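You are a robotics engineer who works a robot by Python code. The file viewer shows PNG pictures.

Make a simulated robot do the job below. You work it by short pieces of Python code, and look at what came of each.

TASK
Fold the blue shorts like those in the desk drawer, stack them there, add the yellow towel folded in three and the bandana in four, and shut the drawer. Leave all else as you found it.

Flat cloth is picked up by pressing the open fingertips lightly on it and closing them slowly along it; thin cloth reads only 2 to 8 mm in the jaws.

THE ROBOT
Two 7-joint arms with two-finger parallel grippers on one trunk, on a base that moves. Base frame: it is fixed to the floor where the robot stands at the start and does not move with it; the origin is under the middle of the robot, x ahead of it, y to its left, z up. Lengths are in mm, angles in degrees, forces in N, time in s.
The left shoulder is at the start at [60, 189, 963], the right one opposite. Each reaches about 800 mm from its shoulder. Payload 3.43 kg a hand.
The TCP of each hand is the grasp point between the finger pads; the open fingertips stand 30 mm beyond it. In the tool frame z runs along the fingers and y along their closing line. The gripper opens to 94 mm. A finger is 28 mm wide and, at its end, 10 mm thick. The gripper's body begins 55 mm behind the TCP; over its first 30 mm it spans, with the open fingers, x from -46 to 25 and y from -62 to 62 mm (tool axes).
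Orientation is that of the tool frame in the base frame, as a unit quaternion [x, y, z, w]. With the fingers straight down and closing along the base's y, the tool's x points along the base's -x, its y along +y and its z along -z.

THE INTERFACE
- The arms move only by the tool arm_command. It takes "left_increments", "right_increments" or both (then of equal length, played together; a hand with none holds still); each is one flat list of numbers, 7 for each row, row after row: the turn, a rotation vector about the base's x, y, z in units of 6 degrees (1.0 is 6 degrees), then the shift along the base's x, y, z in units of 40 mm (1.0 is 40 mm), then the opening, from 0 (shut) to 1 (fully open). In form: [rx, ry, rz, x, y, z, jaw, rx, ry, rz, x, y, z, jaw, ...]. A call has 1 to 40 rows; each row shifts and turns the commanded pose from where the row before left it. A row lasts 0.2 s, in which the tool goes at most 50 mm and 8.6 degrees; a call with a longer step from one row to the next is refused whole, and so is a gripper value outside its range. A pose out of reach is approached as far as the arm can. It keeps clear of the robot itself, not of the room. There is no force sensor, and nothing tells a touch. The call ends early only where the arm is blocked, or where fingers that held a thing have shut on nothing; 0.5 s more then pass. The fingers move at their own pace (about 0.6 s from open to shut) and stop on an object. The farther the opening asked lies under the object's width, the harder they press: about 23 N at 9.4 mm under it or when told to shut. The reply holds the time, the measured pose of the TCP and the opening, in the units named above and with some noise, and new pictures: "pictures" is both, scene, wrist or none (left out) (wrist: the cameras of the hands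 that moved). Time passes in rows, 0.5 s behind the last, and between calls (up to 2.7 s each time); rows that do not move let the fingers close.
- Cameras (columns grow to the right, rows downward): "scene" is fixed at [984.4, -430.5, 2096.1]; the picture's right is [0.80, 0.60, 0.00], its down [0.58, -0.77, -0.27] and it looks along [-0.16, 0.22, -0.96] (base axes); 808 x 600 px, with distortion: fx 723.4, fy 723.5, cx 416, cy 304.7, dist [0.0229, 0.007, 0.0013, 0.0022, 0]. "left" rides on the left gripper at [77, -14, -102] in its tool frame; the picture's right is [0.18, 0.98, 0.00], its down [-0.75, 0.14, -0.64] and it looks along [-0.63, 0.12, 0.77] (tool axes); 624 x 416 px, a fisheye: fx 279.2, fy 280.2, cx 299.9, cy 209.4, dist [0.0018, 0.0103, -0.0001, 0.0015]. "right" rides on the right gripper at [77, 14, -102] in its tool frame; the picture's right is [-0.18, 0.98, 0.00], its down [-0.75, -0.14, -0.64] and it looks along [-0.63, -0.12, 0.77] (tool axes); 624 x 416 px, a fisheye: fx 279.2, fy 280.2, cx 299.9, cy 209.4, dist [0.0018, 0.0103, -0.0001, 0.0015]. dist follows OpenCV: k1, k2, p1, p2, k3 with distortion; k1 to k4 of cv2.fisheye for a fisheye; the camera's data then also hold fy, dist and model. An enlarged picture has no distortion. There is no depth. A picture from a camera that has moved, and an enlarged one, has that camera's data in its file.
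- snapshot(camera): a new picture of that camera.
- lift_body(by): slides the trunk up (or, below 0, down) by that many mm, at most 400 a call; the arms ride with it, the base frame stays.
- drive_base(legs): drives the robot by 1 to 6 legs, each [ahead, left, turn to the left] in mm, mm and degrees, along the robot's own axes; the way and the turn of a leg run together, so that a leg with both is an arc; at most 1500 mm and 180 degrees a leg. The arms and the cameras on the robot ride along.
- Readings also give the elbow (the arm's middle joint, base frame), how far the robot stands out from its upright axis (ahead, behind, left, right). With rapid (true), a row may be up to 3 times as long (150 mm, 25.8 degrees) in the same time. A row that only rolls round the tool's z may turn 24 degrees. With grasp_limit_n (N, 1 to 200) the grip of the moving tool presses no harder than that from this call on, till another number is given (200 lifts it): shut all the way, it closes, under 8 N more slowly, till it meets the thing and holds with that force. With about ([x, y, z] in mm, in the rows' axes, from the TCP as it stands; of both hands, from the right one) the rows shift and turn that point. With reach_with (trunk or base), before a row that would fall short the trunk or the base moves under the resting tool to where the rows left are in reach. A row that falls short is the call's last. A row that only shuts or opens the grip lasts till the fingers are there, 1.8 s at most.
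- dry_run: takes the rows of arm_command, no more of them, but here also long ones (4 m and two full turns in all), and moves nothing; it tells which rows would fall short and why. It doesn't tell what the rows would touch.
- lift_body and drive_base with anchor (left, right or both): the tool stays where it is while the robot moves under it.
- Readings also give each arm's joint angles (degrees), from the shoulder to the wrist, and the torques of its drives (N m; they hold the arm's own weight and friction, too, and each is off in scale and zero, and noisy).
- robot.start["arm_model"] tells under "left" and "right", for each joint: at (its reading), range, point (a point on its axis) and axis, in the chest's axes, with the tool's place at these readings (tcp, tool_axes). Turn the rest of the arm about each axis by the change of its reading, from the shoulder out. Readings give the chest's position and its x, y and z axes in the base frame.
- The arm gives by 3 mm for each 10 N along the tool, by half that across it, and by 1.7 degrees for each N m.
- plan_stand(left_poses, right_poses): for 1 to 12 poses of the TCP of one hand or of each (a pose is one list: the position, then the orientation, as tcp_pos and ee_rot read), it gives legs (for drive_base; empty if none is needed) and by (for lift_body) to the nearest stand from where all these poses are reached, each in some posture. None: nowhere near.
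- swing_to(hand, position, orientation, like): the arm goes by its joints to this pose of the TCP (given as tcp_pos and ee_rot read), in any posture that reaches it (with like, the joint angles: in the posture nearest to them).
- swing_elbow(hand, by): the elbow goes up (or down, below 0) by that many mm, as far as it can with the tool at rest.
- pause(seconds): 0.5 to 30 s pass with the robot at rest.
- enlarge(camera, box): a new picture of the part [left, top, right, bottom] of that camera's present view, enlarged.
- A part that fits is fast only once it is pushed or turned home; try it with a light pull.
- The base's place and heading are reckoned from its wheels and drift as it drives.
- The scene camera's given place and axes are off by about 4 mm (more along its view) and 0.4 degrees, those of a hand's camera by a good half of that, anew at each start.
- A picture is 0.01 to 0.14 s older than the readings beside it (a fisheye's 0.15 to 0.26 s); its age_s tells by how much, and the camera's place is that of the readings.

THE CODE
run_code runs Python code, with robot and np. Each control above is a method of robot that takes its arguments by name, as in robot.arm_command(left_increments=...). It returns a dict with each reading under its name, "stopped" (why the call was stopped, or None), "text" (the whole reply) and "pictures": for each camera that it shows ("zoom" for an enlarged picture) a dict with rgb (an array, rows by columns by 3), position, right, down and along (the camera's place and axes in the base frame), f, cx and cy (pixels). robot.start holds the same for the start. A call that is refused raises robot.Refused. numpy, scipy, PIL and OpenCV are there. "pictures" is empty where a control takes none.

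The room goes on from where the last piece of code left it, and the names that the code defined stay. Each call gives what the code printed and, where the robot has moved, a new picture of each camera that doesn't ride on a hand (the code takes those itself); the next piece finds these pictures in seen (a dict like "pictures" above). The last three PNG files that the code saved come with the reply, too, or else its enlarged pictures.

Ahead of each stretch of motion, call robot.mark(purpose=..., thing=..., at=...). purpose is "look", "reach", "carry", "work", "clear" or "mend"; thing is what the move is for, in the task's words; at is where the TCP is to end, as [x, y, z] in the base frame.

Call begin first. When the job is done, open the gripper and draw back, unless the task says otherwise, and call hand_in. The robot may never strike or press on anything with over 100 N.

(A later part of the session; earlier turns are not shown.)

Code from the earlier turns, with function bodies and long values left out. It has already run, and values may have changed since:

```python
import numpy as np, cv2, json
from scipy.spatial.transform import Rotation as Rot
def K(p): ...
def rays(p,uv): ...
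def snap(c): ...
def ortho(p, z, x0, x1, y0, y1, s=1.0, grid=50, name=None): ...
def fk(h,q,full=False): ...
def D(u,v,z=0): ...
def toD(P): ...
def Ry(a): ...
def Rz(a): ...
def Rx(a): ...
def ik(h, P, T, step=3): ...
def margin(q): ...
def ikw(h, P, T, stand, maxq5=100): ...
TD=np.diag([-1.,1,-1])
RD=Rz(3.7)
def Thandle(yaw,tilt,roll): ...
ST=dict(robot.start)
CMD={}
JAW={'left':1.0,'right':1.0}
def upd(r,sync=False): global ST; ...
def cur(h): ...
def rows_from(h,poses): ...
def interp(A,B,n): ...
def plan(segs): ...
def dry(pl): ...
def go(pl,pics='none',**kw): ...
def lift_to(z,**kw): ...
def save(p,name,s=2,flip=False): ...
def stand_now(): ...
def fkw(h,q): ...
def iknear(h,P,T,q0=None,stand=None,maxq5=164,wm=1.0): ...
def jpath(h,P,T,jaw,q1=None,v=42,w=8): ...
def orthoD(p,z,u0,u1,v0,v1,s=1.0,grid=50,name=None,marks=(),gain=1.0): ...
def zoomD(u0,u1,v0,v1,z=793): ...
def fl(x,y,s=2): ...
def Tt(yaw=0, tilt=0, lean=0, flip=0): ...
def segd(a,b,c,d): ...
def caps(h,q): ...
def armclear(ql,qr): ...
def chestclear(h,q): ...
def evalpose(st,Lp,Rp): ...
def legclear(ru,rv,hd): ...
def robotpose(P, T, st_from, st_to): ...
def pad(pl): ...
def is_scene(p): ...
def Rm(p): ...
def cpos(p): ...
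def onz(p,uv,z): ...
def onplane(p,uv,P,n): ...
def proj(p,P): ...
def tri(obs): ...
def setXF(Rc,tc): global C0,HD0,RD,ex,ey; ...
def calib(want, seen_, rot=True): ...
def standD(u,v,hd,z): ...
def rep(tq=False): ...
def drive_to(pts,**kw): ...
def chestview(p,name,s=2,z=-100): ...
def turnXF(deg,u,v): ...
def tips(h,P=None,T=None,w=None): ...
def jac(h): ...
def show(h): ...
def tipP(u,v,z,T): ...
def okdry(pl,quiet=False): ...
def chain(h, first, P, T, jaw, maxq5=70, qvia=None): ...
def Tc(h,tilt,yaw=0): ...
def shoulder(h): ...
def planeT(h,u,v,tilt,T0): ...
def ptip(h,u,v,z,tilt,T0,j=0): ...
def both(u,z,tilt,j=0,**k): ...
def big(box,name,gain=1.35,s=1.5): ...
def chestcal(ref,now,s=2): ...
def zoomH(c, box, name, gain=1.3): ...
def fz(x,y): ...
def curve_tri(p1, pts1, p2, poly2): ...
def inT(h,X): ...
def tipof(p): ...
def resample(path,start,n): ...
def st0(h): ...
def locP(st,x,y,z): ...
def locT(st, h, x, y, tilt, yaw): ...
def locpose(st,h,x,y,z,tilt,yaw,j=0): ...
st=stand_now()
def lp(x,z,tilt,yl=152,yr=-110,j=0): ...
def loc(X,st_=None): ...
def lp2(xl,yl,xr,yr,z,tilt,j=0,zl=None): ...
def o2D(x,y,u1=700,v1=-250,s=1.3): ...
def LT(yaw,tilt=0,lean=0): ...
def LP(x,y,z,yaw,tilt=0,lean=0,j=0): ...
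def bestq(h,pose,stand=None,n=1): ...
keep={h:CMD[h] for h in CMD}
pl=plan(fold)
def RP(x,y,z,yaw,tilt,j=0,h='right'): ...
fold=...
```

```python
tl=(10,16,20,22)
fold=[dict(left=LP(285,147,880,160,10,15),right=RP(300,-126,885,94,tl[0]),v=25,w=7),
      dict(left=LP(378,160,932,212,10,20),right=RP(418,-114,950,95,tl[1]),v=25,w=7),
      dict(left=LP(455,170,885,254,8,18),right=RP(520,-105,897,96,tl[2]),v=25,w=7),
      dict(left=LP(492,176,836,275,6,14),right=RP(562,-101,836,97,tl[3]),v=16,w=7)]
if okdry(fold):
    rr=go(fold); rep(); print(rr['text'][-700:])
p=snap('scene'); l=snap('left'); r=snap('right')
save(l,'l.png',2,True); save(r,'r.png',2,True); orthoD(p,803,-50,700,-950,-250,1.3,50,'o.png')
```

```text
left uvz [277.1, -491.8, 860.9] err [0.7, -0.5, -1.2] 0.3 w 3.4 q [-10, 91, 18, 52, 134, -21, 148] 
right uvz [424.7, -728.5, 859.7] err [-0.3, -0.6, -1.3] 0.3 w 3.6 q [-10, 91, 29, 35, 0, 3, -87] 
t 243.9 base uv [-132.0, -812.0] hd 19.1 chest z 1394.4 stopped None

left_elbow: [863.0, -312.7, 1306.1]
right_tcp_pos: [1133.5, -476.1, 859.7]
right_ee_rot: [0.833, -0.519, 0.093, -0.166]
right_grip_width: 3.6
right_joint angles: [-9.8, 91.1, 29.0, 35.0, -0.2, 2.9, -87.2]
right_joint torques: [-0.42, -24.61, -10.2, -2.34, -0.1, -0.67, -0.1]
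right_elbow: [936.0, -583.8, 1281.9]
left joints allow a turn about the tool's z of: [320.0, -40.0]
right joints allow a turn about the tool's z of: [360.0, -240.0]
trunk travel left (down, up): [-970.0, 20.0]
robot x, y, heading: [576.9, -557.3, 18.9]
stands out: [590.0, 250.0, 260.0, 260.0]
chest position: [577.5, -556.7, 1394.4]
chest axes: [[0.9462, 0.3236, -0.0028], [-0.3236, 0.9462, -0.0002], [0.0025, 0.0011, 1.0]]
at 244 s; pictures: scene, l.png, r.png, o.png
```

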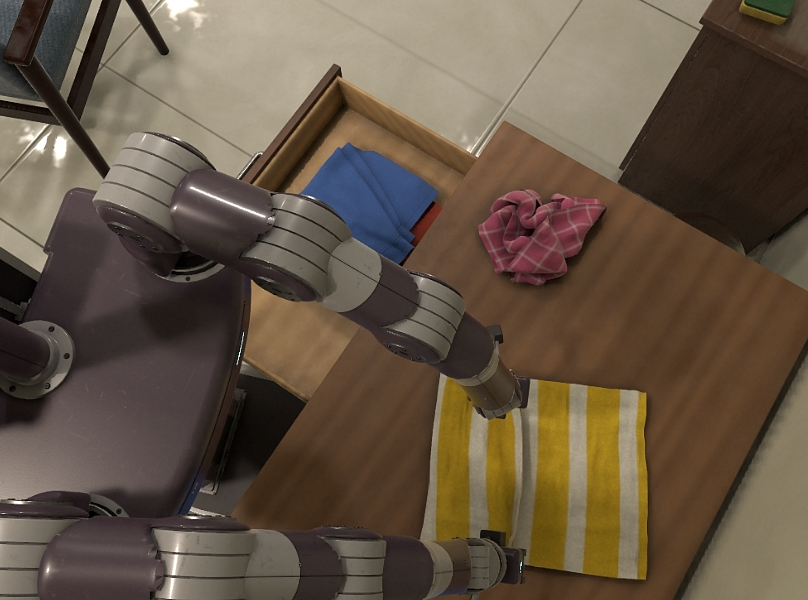

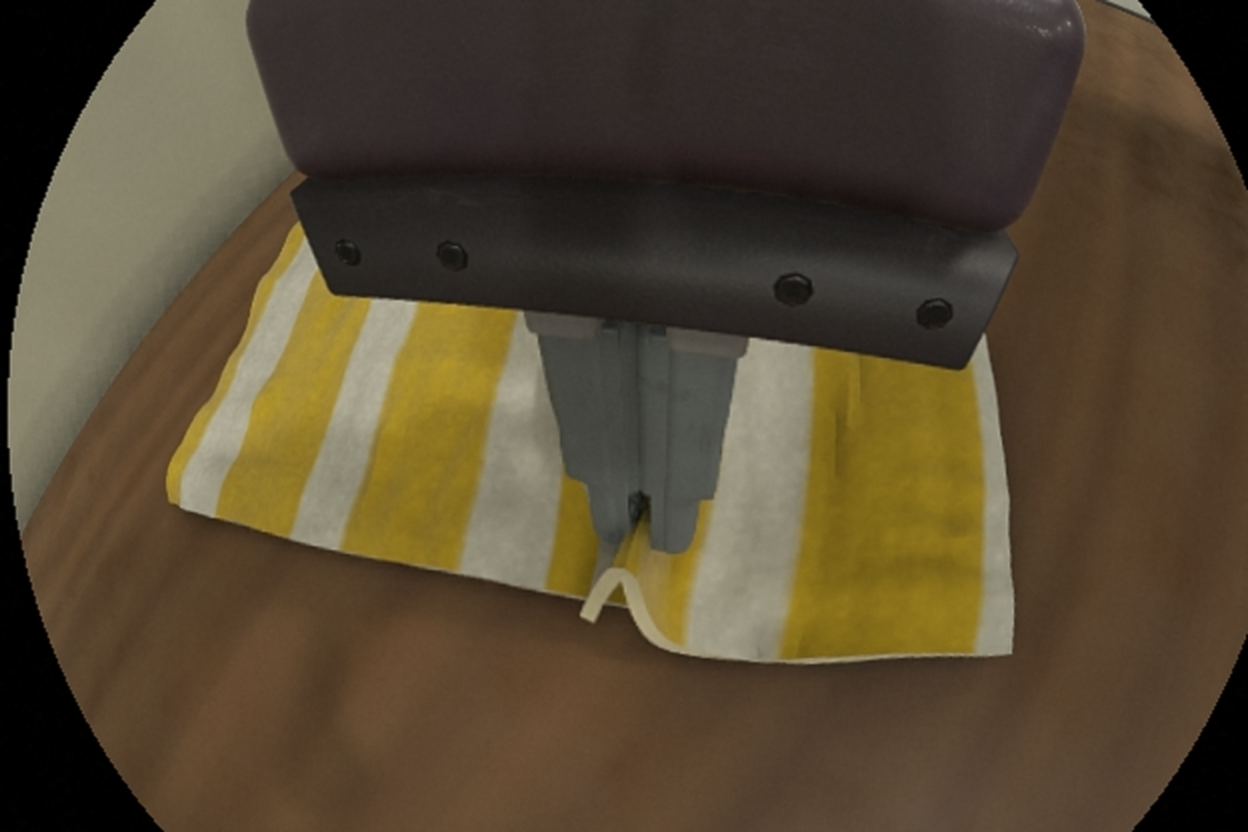

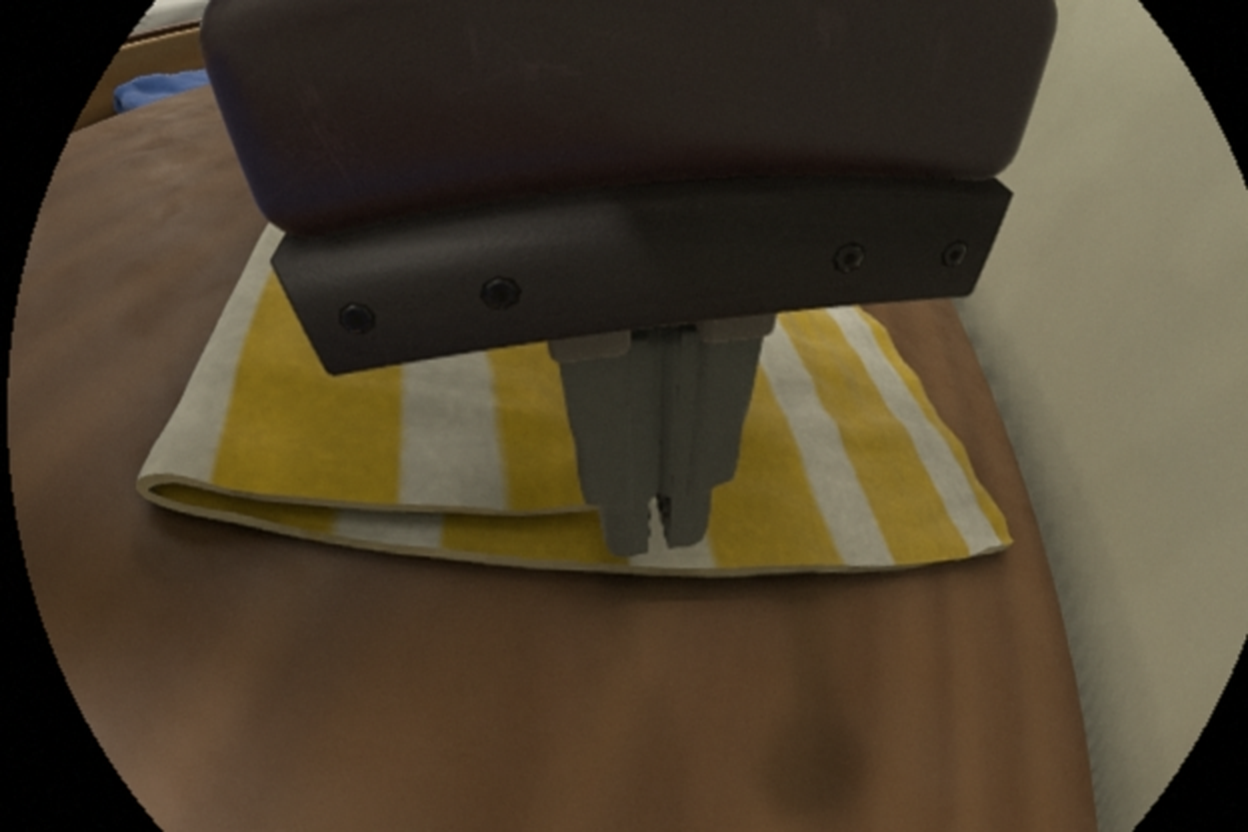

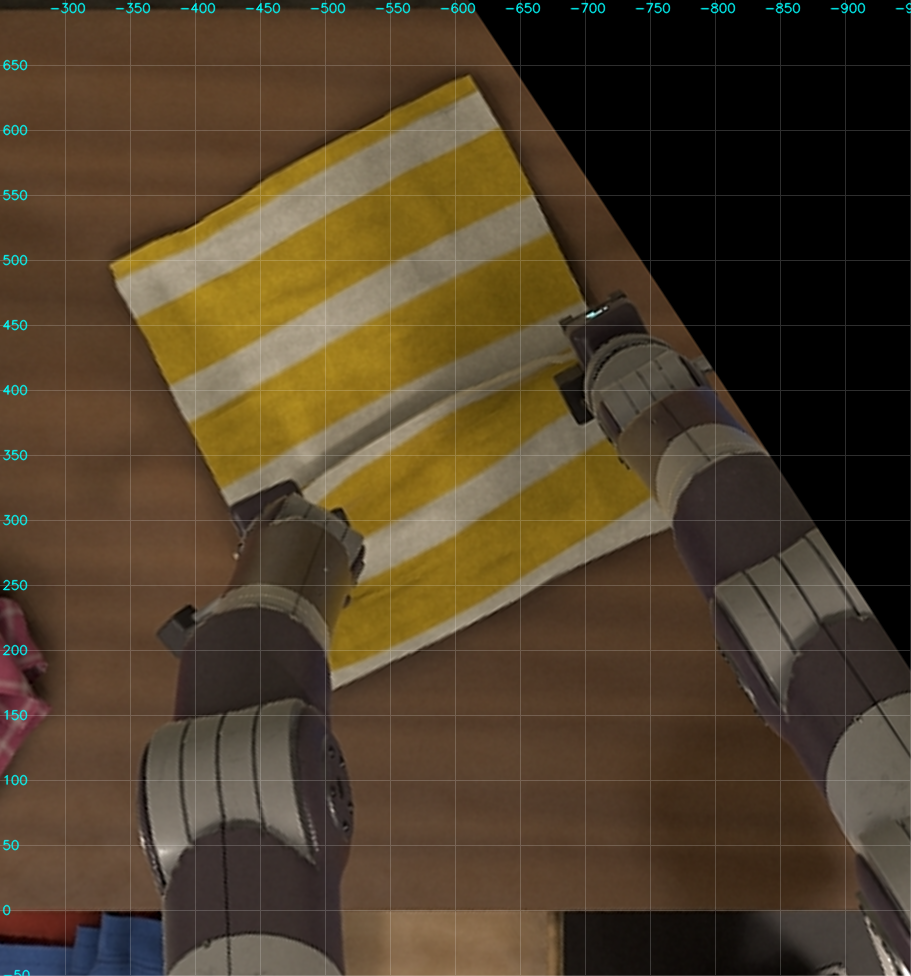

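```python
print('R lower: w3f',loc(onz(r,fl(716,569),802)).round(),'w3n',loc(onz(r,fl(628,565),802)).round(),'w4f',loc(onz(r,fl(441,549),802)).round(),'FR',loc(onz(r,fl(1010,540),802)).round())
for z in (808,816,824): print(z,'R flap w6n',loc(onz(r,fl(508,509),z)).round(),'w6f',loc(onz(r,fl(400,499),z)).round(),'w5n',loc(onz(r,fl(212,483),z)).round(),'fold',loc(onz(r,fl(137,487),z)).round())
print('L lower: FL',loc(onz(l,fl(168,502),802)).round(),'w3f',loc(onz(l,fl(458,568),802)).round(),'w3n',loc(onz(l,fl(547,590),802)).round())
for z in (808,816,824,832): print(z,'L flap w6n',loc(onz(l,fl(686,646),z)).round(),'w6f',loc(onz(l,fl(779,658),z)).round(),'w5n',loc(onz(l,fl(975,651),z)).round(),'fold',loc(onz(l,fl(1012,652),z)).round(),'corner',loc(onz(l,fl(587,620),z)).round())
```

```text
R lower: w3f [ 599. -101.  802.] w3n [ 567. -104.  802.] w4f [ 509. -108.  802.] FR [795. -72. 802.]
808 R flap w6n [527. -94. 808.] w6f [495. -98. 808.] w5n [ 438. -107.  808.] fold [ 415. -115.  808.]
816 R flap w6n [526. -99. 816.] w6f [ 496. -103.  816.] w5n [ 442. -111.  816.] fold [ 420. -119.  816.]
824 R flap w6n [ 525. -105.  824.] w6f [ 497. -108.  824.] w5n [ 446. -116.  824.] fold [ 426. -123.  824.]
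L lower: FL [751. 227. 802.] w3f [559. 204. 802.] w3n [524. 203. 802.]
808 L flap w6n [475. 210. 808.] w6f [448. 209. 808.] w5n [388. 199. 808.] fold [375. 199. 808.] corner [507. 210. 808.]
816 L flap w6n [475. 211. 816.] w6f [448. 209. 816.] w5n [391. 200. 816.] fold [379. 200. 816.] corner [504. 210. 816.]
824 L flap w6n [474. 211. 824.] w6f [449. 210. 824.] w5n [395. 201. 824.] fold [383. 201. 824.] corner [502. 210. 824.]
832 L flap w6n [473. 211. 832.] w6f [449. 210. 832.] w5n [398. 202. 832.] fold [387. 201. 832.] corner [500. 211. 832.]
at 244 s; pictures: none, as the robot has not moved
```

```python
put=[dict(left=LP(510,171,822,275,6,14),right=RP(570,-104,826,97,23),v=10)]
rel=[dict(left=LP(518,172,821,275,6,14,0.2),right=RP(578,-103,826,97,24,0.2),n=3),
     dict(left=LP(552,175,826,275,6,14,0.3),right=RP(606,-100,836,97,28,0.3),n=3),
     dict(left=LP(545,180,880,275,6,14,0.55),right=RP(585,-90,885,97,20,0.55),n=3)]
if okdry(put+rel):
    go(put)
    robot.mark(purpose='clear',thing='yellow towel',at=[float(x) for x in rel[-1]['right'][0]])
    go(rel); rep()
p=snap('scene'); l=snap('left'); r=snap('right')
save(l,'l.png',2,True); save(r,'r.png',2,True); orthoD(p,803,100,700,-850,-250,1.6,50,'o.png')
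```

```text
left uvz [325.1, -469.4, 904.9] err [-0.0, 0.7, -1.2] 0.4 w 51.5 q [-8, 93, 8, 51, 147, -28, 132] 
right uvz [443.2, -710.9, 909.5] err [-0.7, -1.3, -0.9] 0.3 w 51.2 q [-11, 84, 28, 39, -1, 10, -85] 
t 248.0 base uv [-132.0, -812.0] hd 19.1 chest z 1397.9 stopped None
at 248 s; pictures: scene, l.png, r.png, o.png
```

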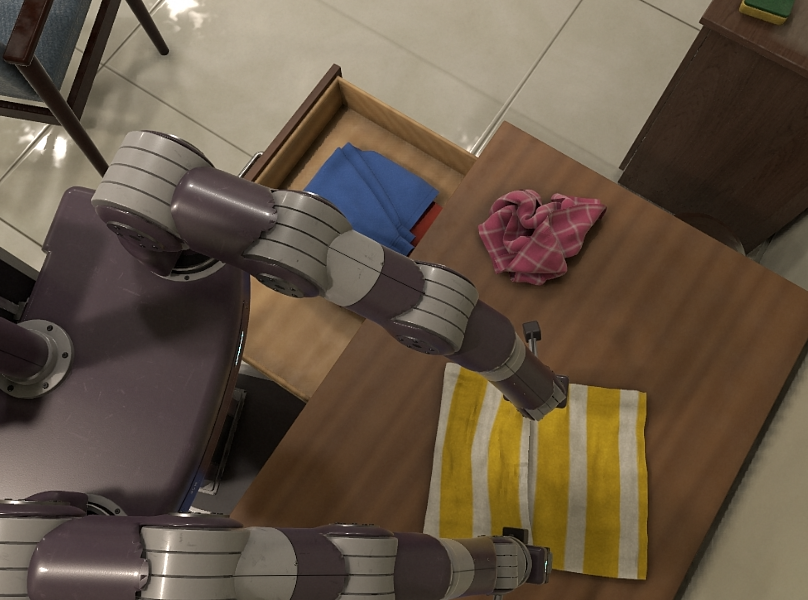

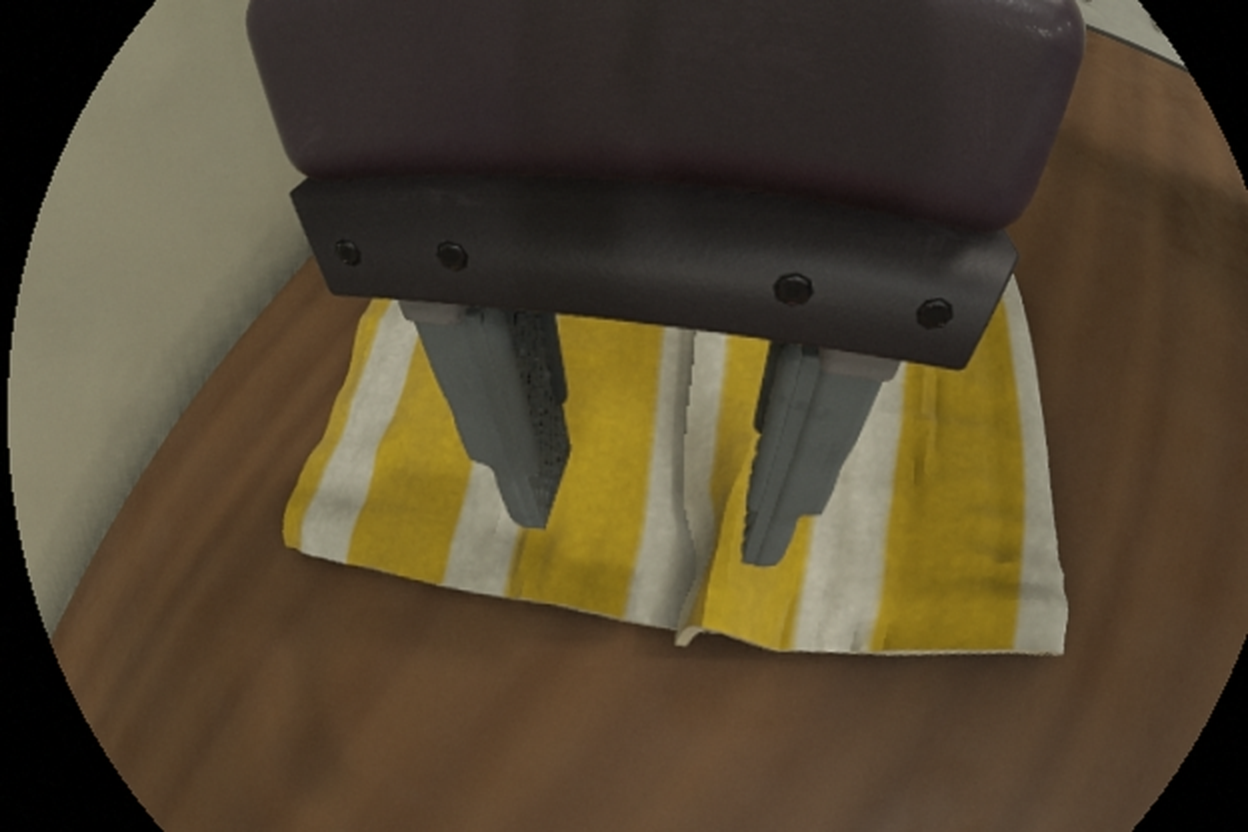

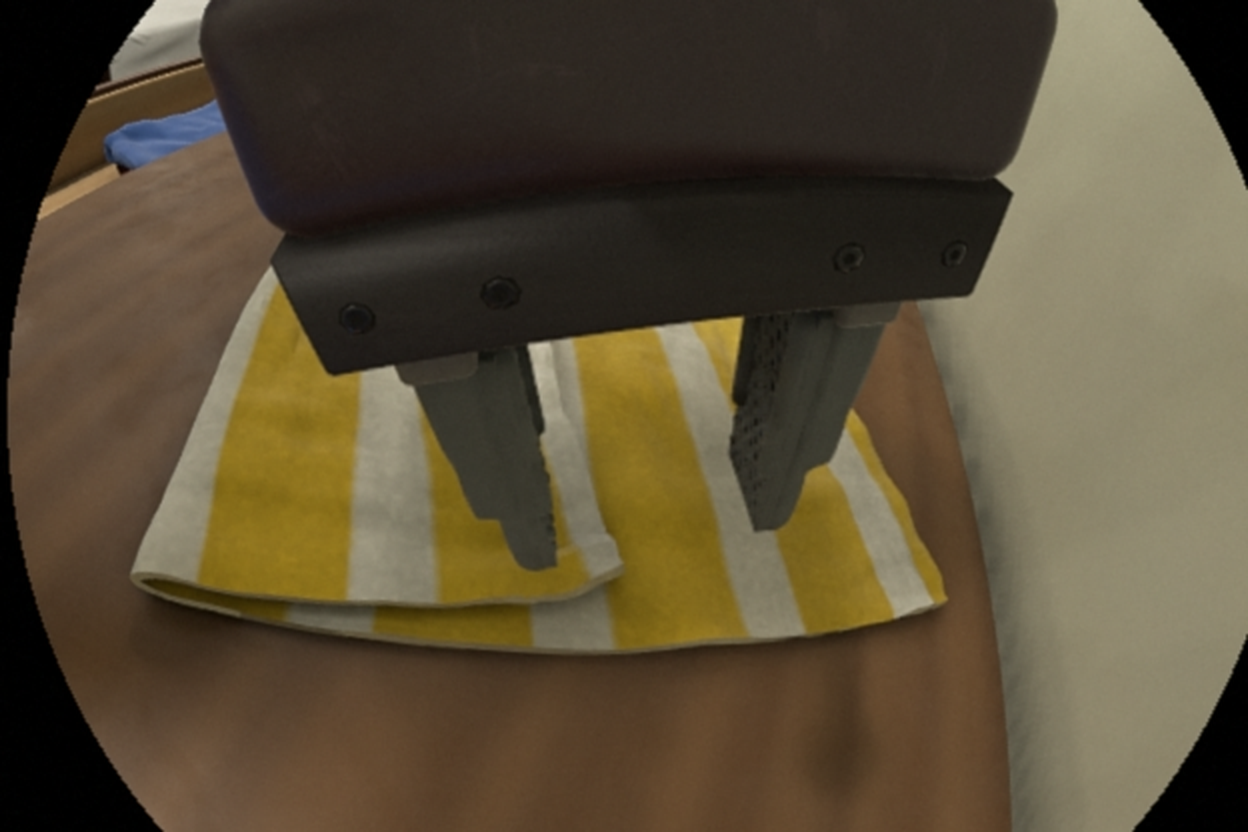

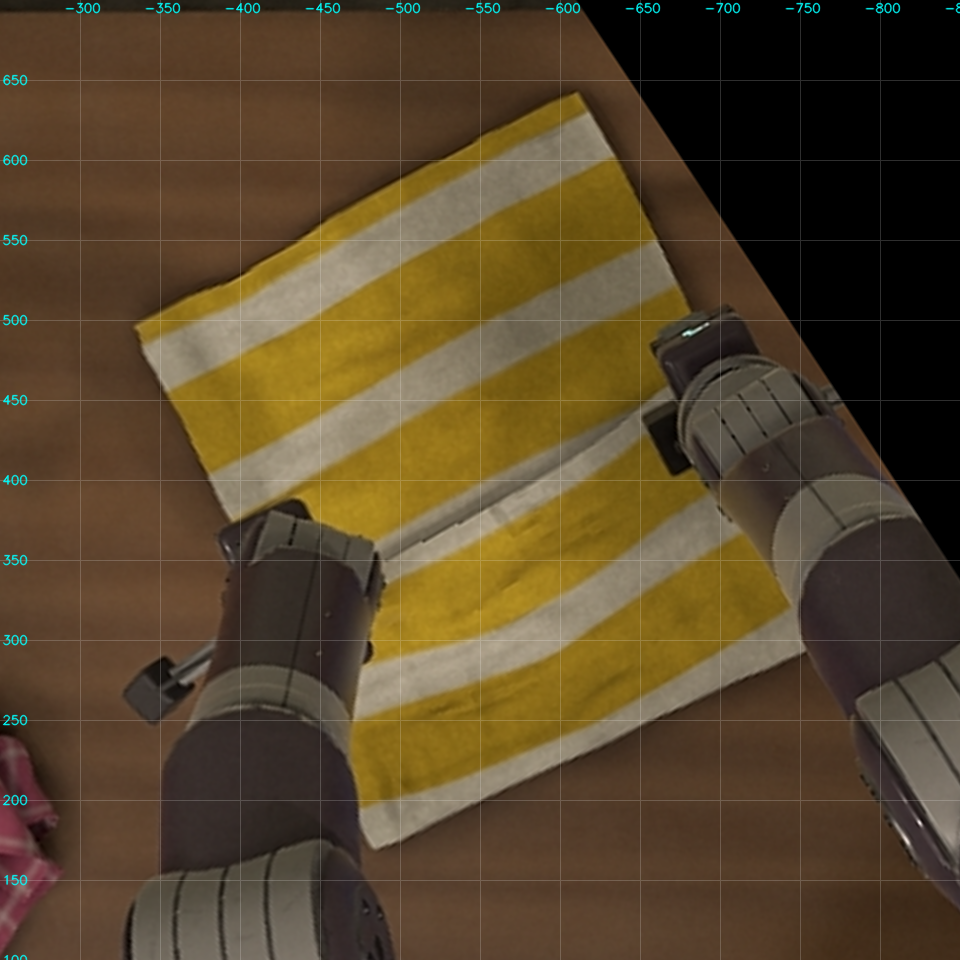

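```python
zl=zoomH('left',[560,450,860,750],'zl.png')
zr=zoomH('right',[420,420,720,720],'zr.png')
for z in (806,814,822):
    print(z,'L corner',loc(onz(l,fl(682,645),z)).round(),'edge',[list(loc(onz(l,fl(*xy),z)).round()[:2]) for xy in ((697,570),(686,500),(686,430),(694,335))],'w6n',loc(onz(l,fl(791,650),z)).round(),'fold',loc(onz(l,fl(1063,654),z)).round())
    print(z,'R corner',loc(onz(r,fl(622,570),z)).round(),'edge',[list(loc(onz(r,fl(*xy),z)).round()[:2]) for xy in ((608,533),(580,470),(556,400))],'w6n',loc(onz(r,fl(441,602),z)).round(),'fold',loc(onz(r,fl(132,576),z)).round())
print('L lower w3f',loc(onz(l,fl(625,620),802)).round(),'FL',loc(onz(l,fl(285,545),802)).round())
print('R lower w3f',loc(onz(r,fl(614,652),802)).round(),'w3n',loc(onz(r,fl(533,650),802)).round(),'FR',loc(onz(r,fl(946,601),802)).round())
```

```text
806 L corner [535. 214. 806.] edge [[np.float64(535.0), np.float64(184.0)], [np.float64(546.0), np.float64(157.0)], [np.float64(553.0), np.float64(126.0)], [np.float64(559.0), np.float64(78.0)]] w6n [494. 208. 806.] fold [381. 198. 806.]
806 R corner [602. -71. 806.] edge [[np.float64(596.0), np.float64(-54.0)], [np.float64(584.0), np.float64(-22.0)], [np.float64(572.0), np.float64(19.0)]] w6n [532. -94. 806.] fold [ 411. -110.  806.]
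814 L corner [534. 214. 814.] edge [[np.float64(534.0), np.float64(186.0)], [np.float64(545.0), np.float64(159.0)], [np.float64(551.0), np.float64(130.0)], [np.float64(557.0), np.float64(83.0)]] w6n [495. 209. 814.] fold [386. 199. 814.]
814 R corner [599. -75. 814.] edge [[np.float64(594.0), np.float64(-59.0)], [np.float64(582.0), np.float64(-29.0)], [np.float64(570.0), np.float64(11.0)]] w6n [532. -97. 814.] fold [ 416. -113.  814.]
822 L corner [533. 214. 822.] edge [[np.float64(534.0), np.float64(187.0)], [np.float64(543.0), np.float64(162.0)], [np.float64(549.0), np.float64(134.0)], [np.float64(555.0), np.float64(89.0)]] w6n [495. 209. 822.] fold [391. 200. 822.]
822 R corner [596. -79. 822.] edge [[np.float64(591.0), np.float64(-64.0)], [np.float64(580.0), np.float64(-35.0)], [np.float64(569.0), np.float64(3.0)]] w6n [ 532. -100.  822.] fold [ 421. -116.  822.]
L lower w3f [559. 209. 802.] FL [746. 226. 802.]
R lower w3f [ 598. -105.  802.] w3n [ 567. -106.  802.] FR [792. -79. 802.]
at 248 s; pictures: zl.png, zr.png
```

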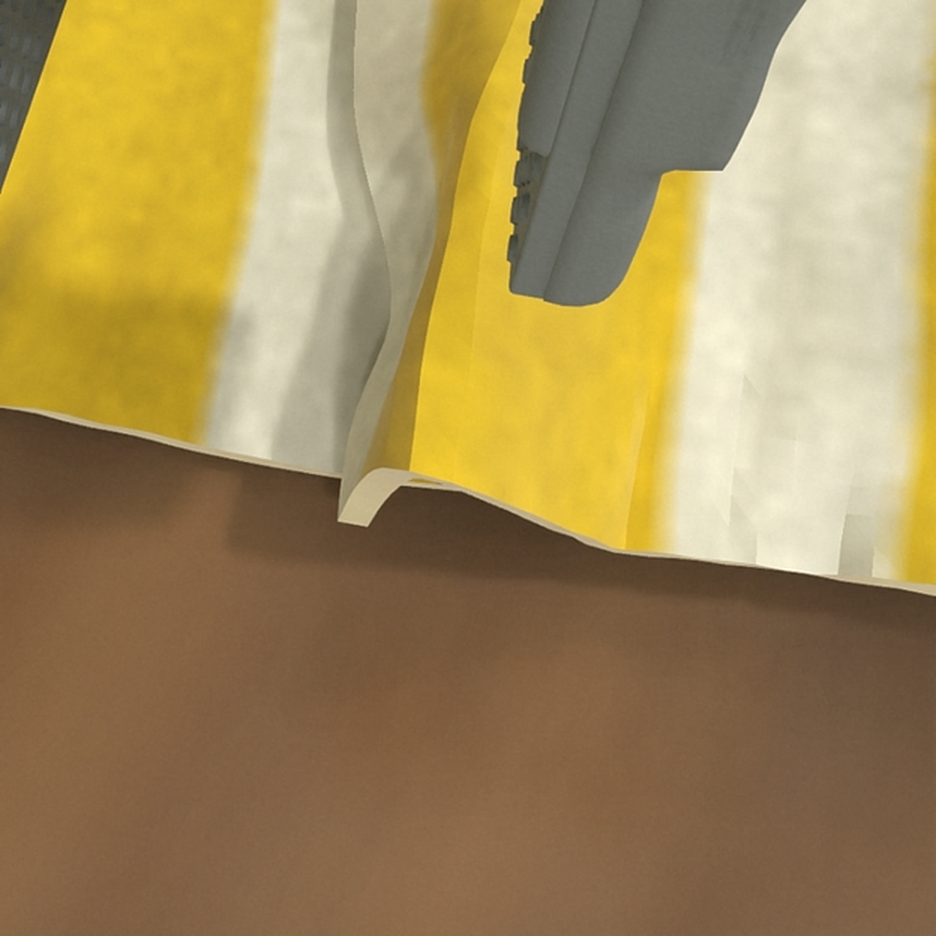

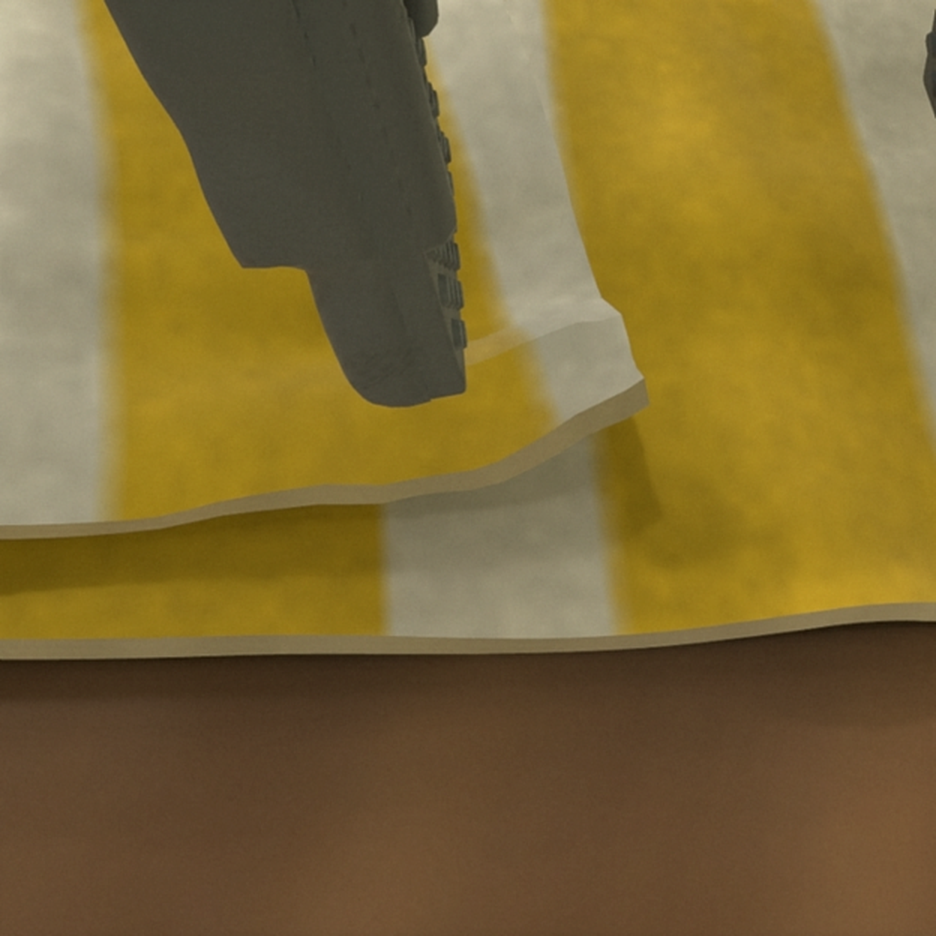

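```python
def allq(h,pose,stand=None):
    s_=stand or stand_now(); Rb=Rz(s_[2]); o=np.array([s_[0],s_[1],s_[3]])
    return ik(h,Rb.T@(np.array(pose[0])-o),Rb.T@pose[1],1)
def bq(h,pose,stand=None,flip=False):
    S=[q for q in allq(h,pose,stand) if (q[4]>90 if flip else abs(q[4])<=100)]
    return None if not S else list(map(int,max(S,key=margin).round()))
for dx in (0,50):
  for cz in (1280,1240,1200,1160):
    s_=list(st); P_=locP(st,dx,0,0); s_[0],s_[1]=P_[0],P_[1]; s_[3]=cz
    print(dx,cz,'R',bq('right',LP(596,-52,801,97,-1,0),s_),bq('right',LP(596,-52,801,97,-1,10),s_),'Lflip',bq('left',LP(566,155,801,277,-1,14),s_,True),'Lstd',bq('left',LP(566,155,801,97,-1,0),s_))
```

```text
0 1280 R None None Lflip [-10, 104, -12, 46, 161, -47, 121] Lstd [-4, 96, -3, 48, 0, 40, 101]
0 1240 R None [-10, 100, -4, 30, 12, 54, -94] Lflip [-10, 90, -1, 51, 161, -45, 121] Lstd [-4, 85, 3, 54, 0, 39, 101]
0 1200 R [-14, 94, -7, 39, 0, 55, -83] [-10, 91, -6, 45, 13, 50, -95] Lflip [-10, 80, 3, 57, 161, -45, 121] Lstd [-4, 79, 1, 62, 0, 39, 101]
0 1160 R [-14, 87, -9, 49, 0, 54, -83] [-10, 83, -4, 51, 13, 50, -95] Lflip [-10, 74, 3, 62, 161, -46, 121] Lstd [-4, 75, -5, 70, 0, 40, 101]
50 1280 R [-16, 96, -5, 51, 0, 39, -82] [-11, 95, -4, 55, 17, 35, -100] Lflip [-11, 92, -6, 69, 154, -32, 131] Lstd [-4, 83, 7, 65, 0, 26, 101]
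50 1240 R [-16, 86, 0, 57, 0, 38, -82] [-11, 87, -3, 63, 18, 34, -101] Lflip [-11, 83, -2, 74, 154, -32, 131] Lstd [-4, 77, 6, 72, 0, 26, 101]
50 1200 R [-16, 80, -3, 66, 0, 38, -82] [-11, 76, 4, 65, 17, 35, -100] Lflip [-11, 75, -1, 79, 155, -33, 130] Lstd [-4, 71, 4, 79, 0, 27, 101]
50 1160 R [-16, 71, 4, 66, 0, 40, -82] [-11, 73, -3, 74, 17, 36, -100] Lflip [-11, 69, -1, 83, 156, -35, 129] Lstd [-4, 66, 2, 85, 0, 29, 101]
at 248 s; pictures: none, as the robot has not moved
```

```python
sd=standD(-600,-420,5,1200)
def DT(yaw,tilt=0,lean=0): return RD@Rx(lean)@Ry(-tilt)@Rz(yaw)@TD
def DP(u,v,z,yaw,tilt=0,lean=0,j=0):
    T=DT(yaw,tilt,lean); return (D(u,v,z)-T[:,2]*27,T,j)
for (u,z,t) in [(-60,1040,12),(-50,930,10),(-120,860,10),(-200,780,16),(-245,740,22),(-275,740,12)]:
    print(u,z,t,bq('left',DP(u+9,-225,z,265,t,14),sd,True),bq('right',DP(u-9,-435,z,85,t,0),sd))
```

```text
-60 1040 12 [-12, 42, -2, 91, 156, -40, 108] [-17, 37, 1, 96, -8, 35, -57]
-50 930 10 [-11, 57, 1, 84, 152, -33, 114] [-17, 50, 7, 88, -8, 26, -56]
-120 860 10 [-13, 46, 29, 83, 131, -20, 137] [-20, 47, 22, 93, -26, 10, -35]
-200 780 16 [-15, 25, 91, 47, 100, -16, 170] [-29, 48, 41, 93, 30, -18, -81]
-245 740 22 None [-37, 58, 42, 96, 27, -35, -67]
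-275 740 12 None [-36, 54, 43, 96, 20, -23, -63]
at 248 s; pictures: none, as the robot has not moved
```

```python
robot.mark(purpose='reach',thing='yellow towel',at=[float(x) for x in LP(596,-52,802,97)[0]])
rr=robot.drive_base(legs=[[52,0,0]],anchor='both'); upd(rr,True); print([x for x in rr['text'].split('\n') if 'reach' in x or 'short' in x])
rr=lift_to(1240,anchor='both'); print([x for x in rr['text'].split('\n') if 'reach' in x or 'short' in x]); rep()
tgt=LP(566,155,868,97,0,0)
q1=np.array(bq('left',tgt),float); q0=np.array(ST['left_joint angles'],float); print(q0,q1)
for s in np.linspace(0,1,9):
    P_,T_=fkw('left',q0+(q1-q0)*s); print(round(s,2),loc(P_).round(),tips('left',P_,T_,52)[:,2].min().round(),round(armclear(q0+(q1-q0)*s,np.array(ST['right_joint angles'],float))))
```

```text
[]
['right hand out of reach, approached as far as the arm can: row 1']
left uvz [325.3, -469.7, 905.7] err [0.0, 0.0, 0.0] 0.0 w 51.5 q [-9, 81, 21, 61, 130, -20, 152] 
right uvz [443.5, -711.0, 910.9] err [0.0, 0.0, 0.0] 0.0 w 51.2 q [-12, 71, 48, 40, -12, 2, -73] 
t 252.0 base uv [-87.0, -793.0] hd 18.7 chest z 1396.6 stopped None
[ -9.1  81.1  21.2  60.9 129.6 -19.7 151.6] [ -4.  93.   6.  56.   0.  25. 101.]
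0.0 [542. 174. 907.] 872.0 133
0.12 [574. 166. 908.] 872.0 137
0.25 [598. 152. 909.] 873.0 141
0.38 [610. 136. 909.] 873.0 140
0.5 [611. 123. 908.] 873.0 134
0.62 [604. 116. 904.] 871.0 131
0.75 [591. 118. 900.] 868.0 134
0.88 [576. 132. 896.] 863.0 114
1.0 [564. 157. 893.] 863.0 111
at 252 s; pictures: scene
```

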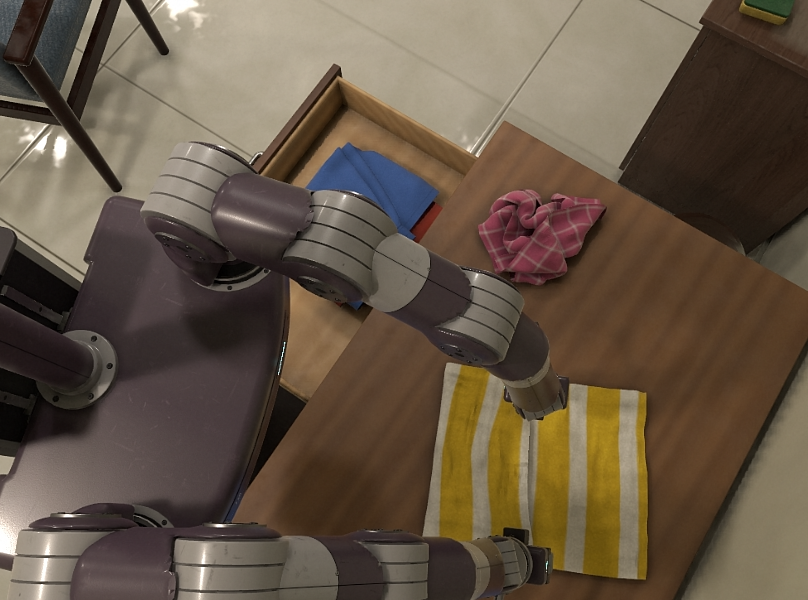

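```python
tgt=LP(566,155,908,97,0,0); q1=bq('left',tgt); print(q1)
rr=robot.swing_to(hand='left',position=[float(x) for x in tgt[0]],orientation=[float(x) for x in Rot.from_matrix(tgt[1]).as_quat()],like=[float(x) for x in q1]); upd(rr,True)
sg=[dict(left=LP(566,155,912,97,0,0,0.9),right=LP(596,-52,912,97,0,0,0.7),v=20,w=6)]
if okdry(sg):
    go(sg); lift_to(ST['chest position'][2]-70)
rep()
p=snap('scene'); l=snap('left'); r=snap('right')
save(l,'l.png',2,True); save(r,'r.png',2,True)
```

```text
[-4, 83, 10, 63, 0, 24, 101]
left uvz [353.3, -479.9, 869.3] err [0.0, 0.0, 0.0] 0.0 w 84.5 q [-4, 82, 10, 63, 0, 24, 102] 
right uvz [448.9, -665.2, 868.9] err [0.0, 0.0, 0.0] 0.0 w 66.3 q [-16, 89, 14, 38, 0, 40, -81] 
t 257.6 base uv [-87.0, -793.0] hd 18.7 chest z 1329.1 stopped None
at 258 s; pictures: scene, l.png, r.png
```

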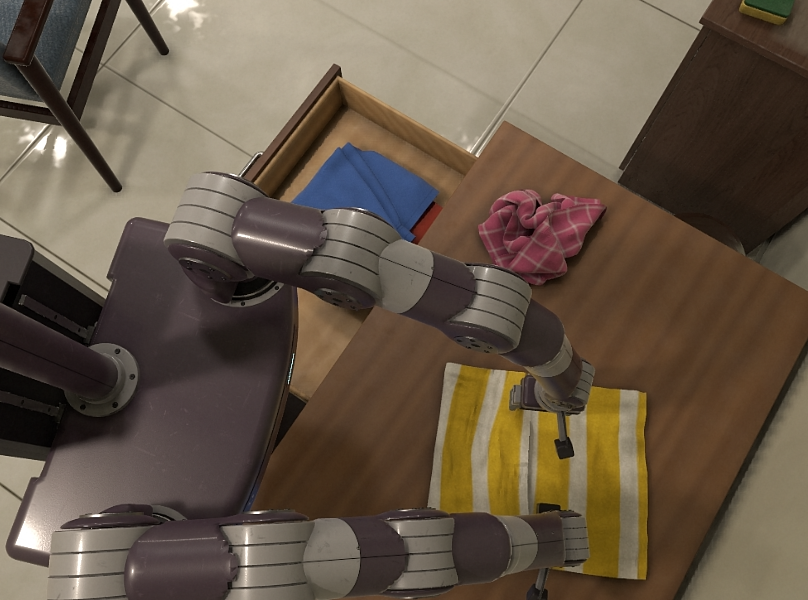

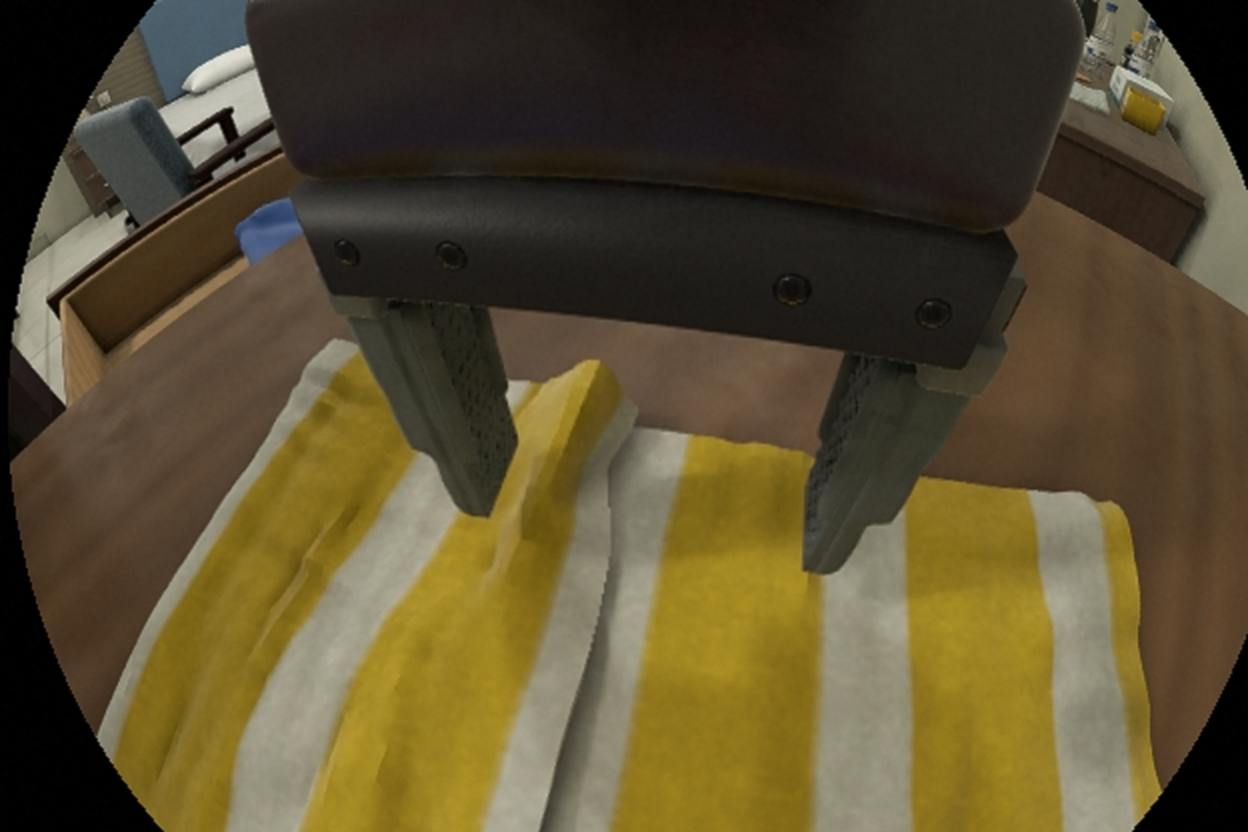

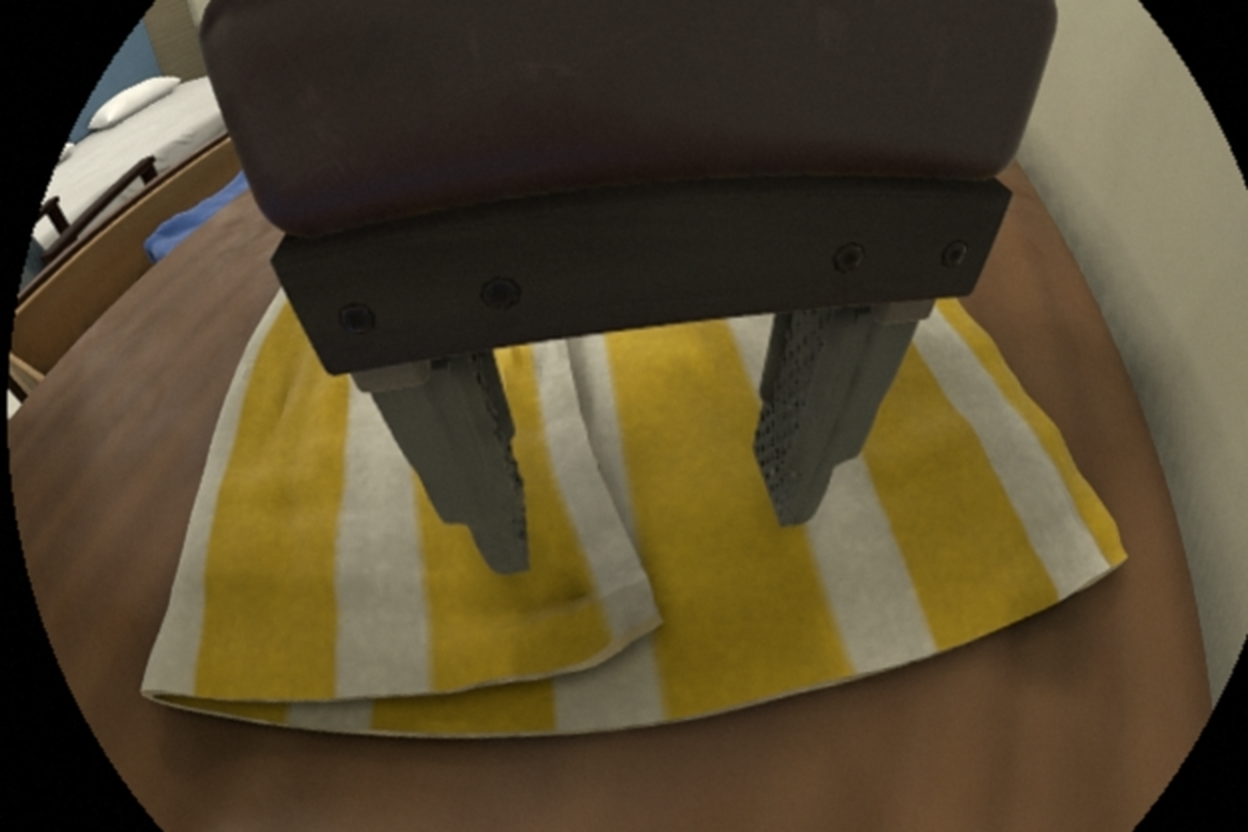

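```python
f2=lambda X:tuple(int(round(a)) for a in loc(X)[:2])
print('L: far',[f2(onz(l,fl(*xy),803)) for xy in ((1122,503),(1140,600),(1159,790))],'w3f',[f2(onz(l,fl(*xy),803)) for xy in ((692,435),(660,580),(615,800))])
print('L: fold',[f2(onz(l,fl(*xy),808)) for xy in ((333,340),(250,470),(150,625),(98,735))],'flap edge',[f2(onz(l,fl(*xy),808)) for xy in ((637,415),(608,480),(608,570),(580,700),(545,820))])
print('R: far',[f2(onz(r,fl(*xy),803)) for xy in ((1127,557),(1058,430),(950,300))],'w3f',[f2(onz(r,fl(*xy),803)) for xy in ((666,718),(630,500),(606,340))])
print('R: fold',[f2(onz(r,fl(*xy),808)) for xy in ((142,692),(195,510),(245,360))],'flap edge',[f2(onz(r,fl(*xy),810)) for xy in ((662,620),(615,505),(585,420),(568,340))])
print([f2(cur(h)[0]) for h in ('left','right')])
```

```text
L: far [(763, 229), (764, 182), (768, 106)] w3f [(565, 210), (571, 149), (580, 79)]
L: fold [(385, 208), (397, 130), (398, 52), (401, 2)] flap edge [(543, 209), (543, 178), (555, 146), (561, 103), (564, 67)]
R: far [(792, -79), (788, -11), (768, 81)] w3f [(597, -103), (590, -28), (582, 55)]
R: fold [(407, -113), (406, -34), (394, 55)] flap edge [(597, -75), (585, -34), (574, 4), (566, 48)]
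[(566, 155), (595, -51)]
at 258 s; pictures: none, as the robot has not moved
```

```python
PL=lambda z,j:LP(573,150,z,97,-1.2,0,j); PR=lambda z,j:LP(596,-52,z,97,-1.2,0,j)
sg=[dict(left=PL(815,0.88),right=PR(815,0.88),v=14),dict(left=PL(803,0.88),right=PR(803,0.88),v=5)]
if okdry(sg): go(sg); rep(True)
l=snap('left'); r=snap('right')
save(l,'l.png',2,True); save(r,'r.png',2,True)
```

```text
left uvz [363.1, -482.5, 833.7] err [0.6, -0.5, 3.7] 0.2 w 82.7 q [-5, 94, 6, 51, 0, 31, 102] ('tq', [-0.41, -12.45, -5.73, -2.21, 0.12, -0.78, -0.07])
right uvz [450.8, -665.2, 834.4] err [0.5, 0.2, 4.4] 0.3 w 82.7 q [-16, 107, 2, 24, 0, 48, -82] ('tq', [-1.03, -17.8, -8.39, -1.97, 0.0, -0.12, -0.02])
t 259.3 base uv [-87.0, -793.0] hd 18.7 chest z 1329.5 stopped None
at 259 s; pictures: scene, l.png, r.png
```

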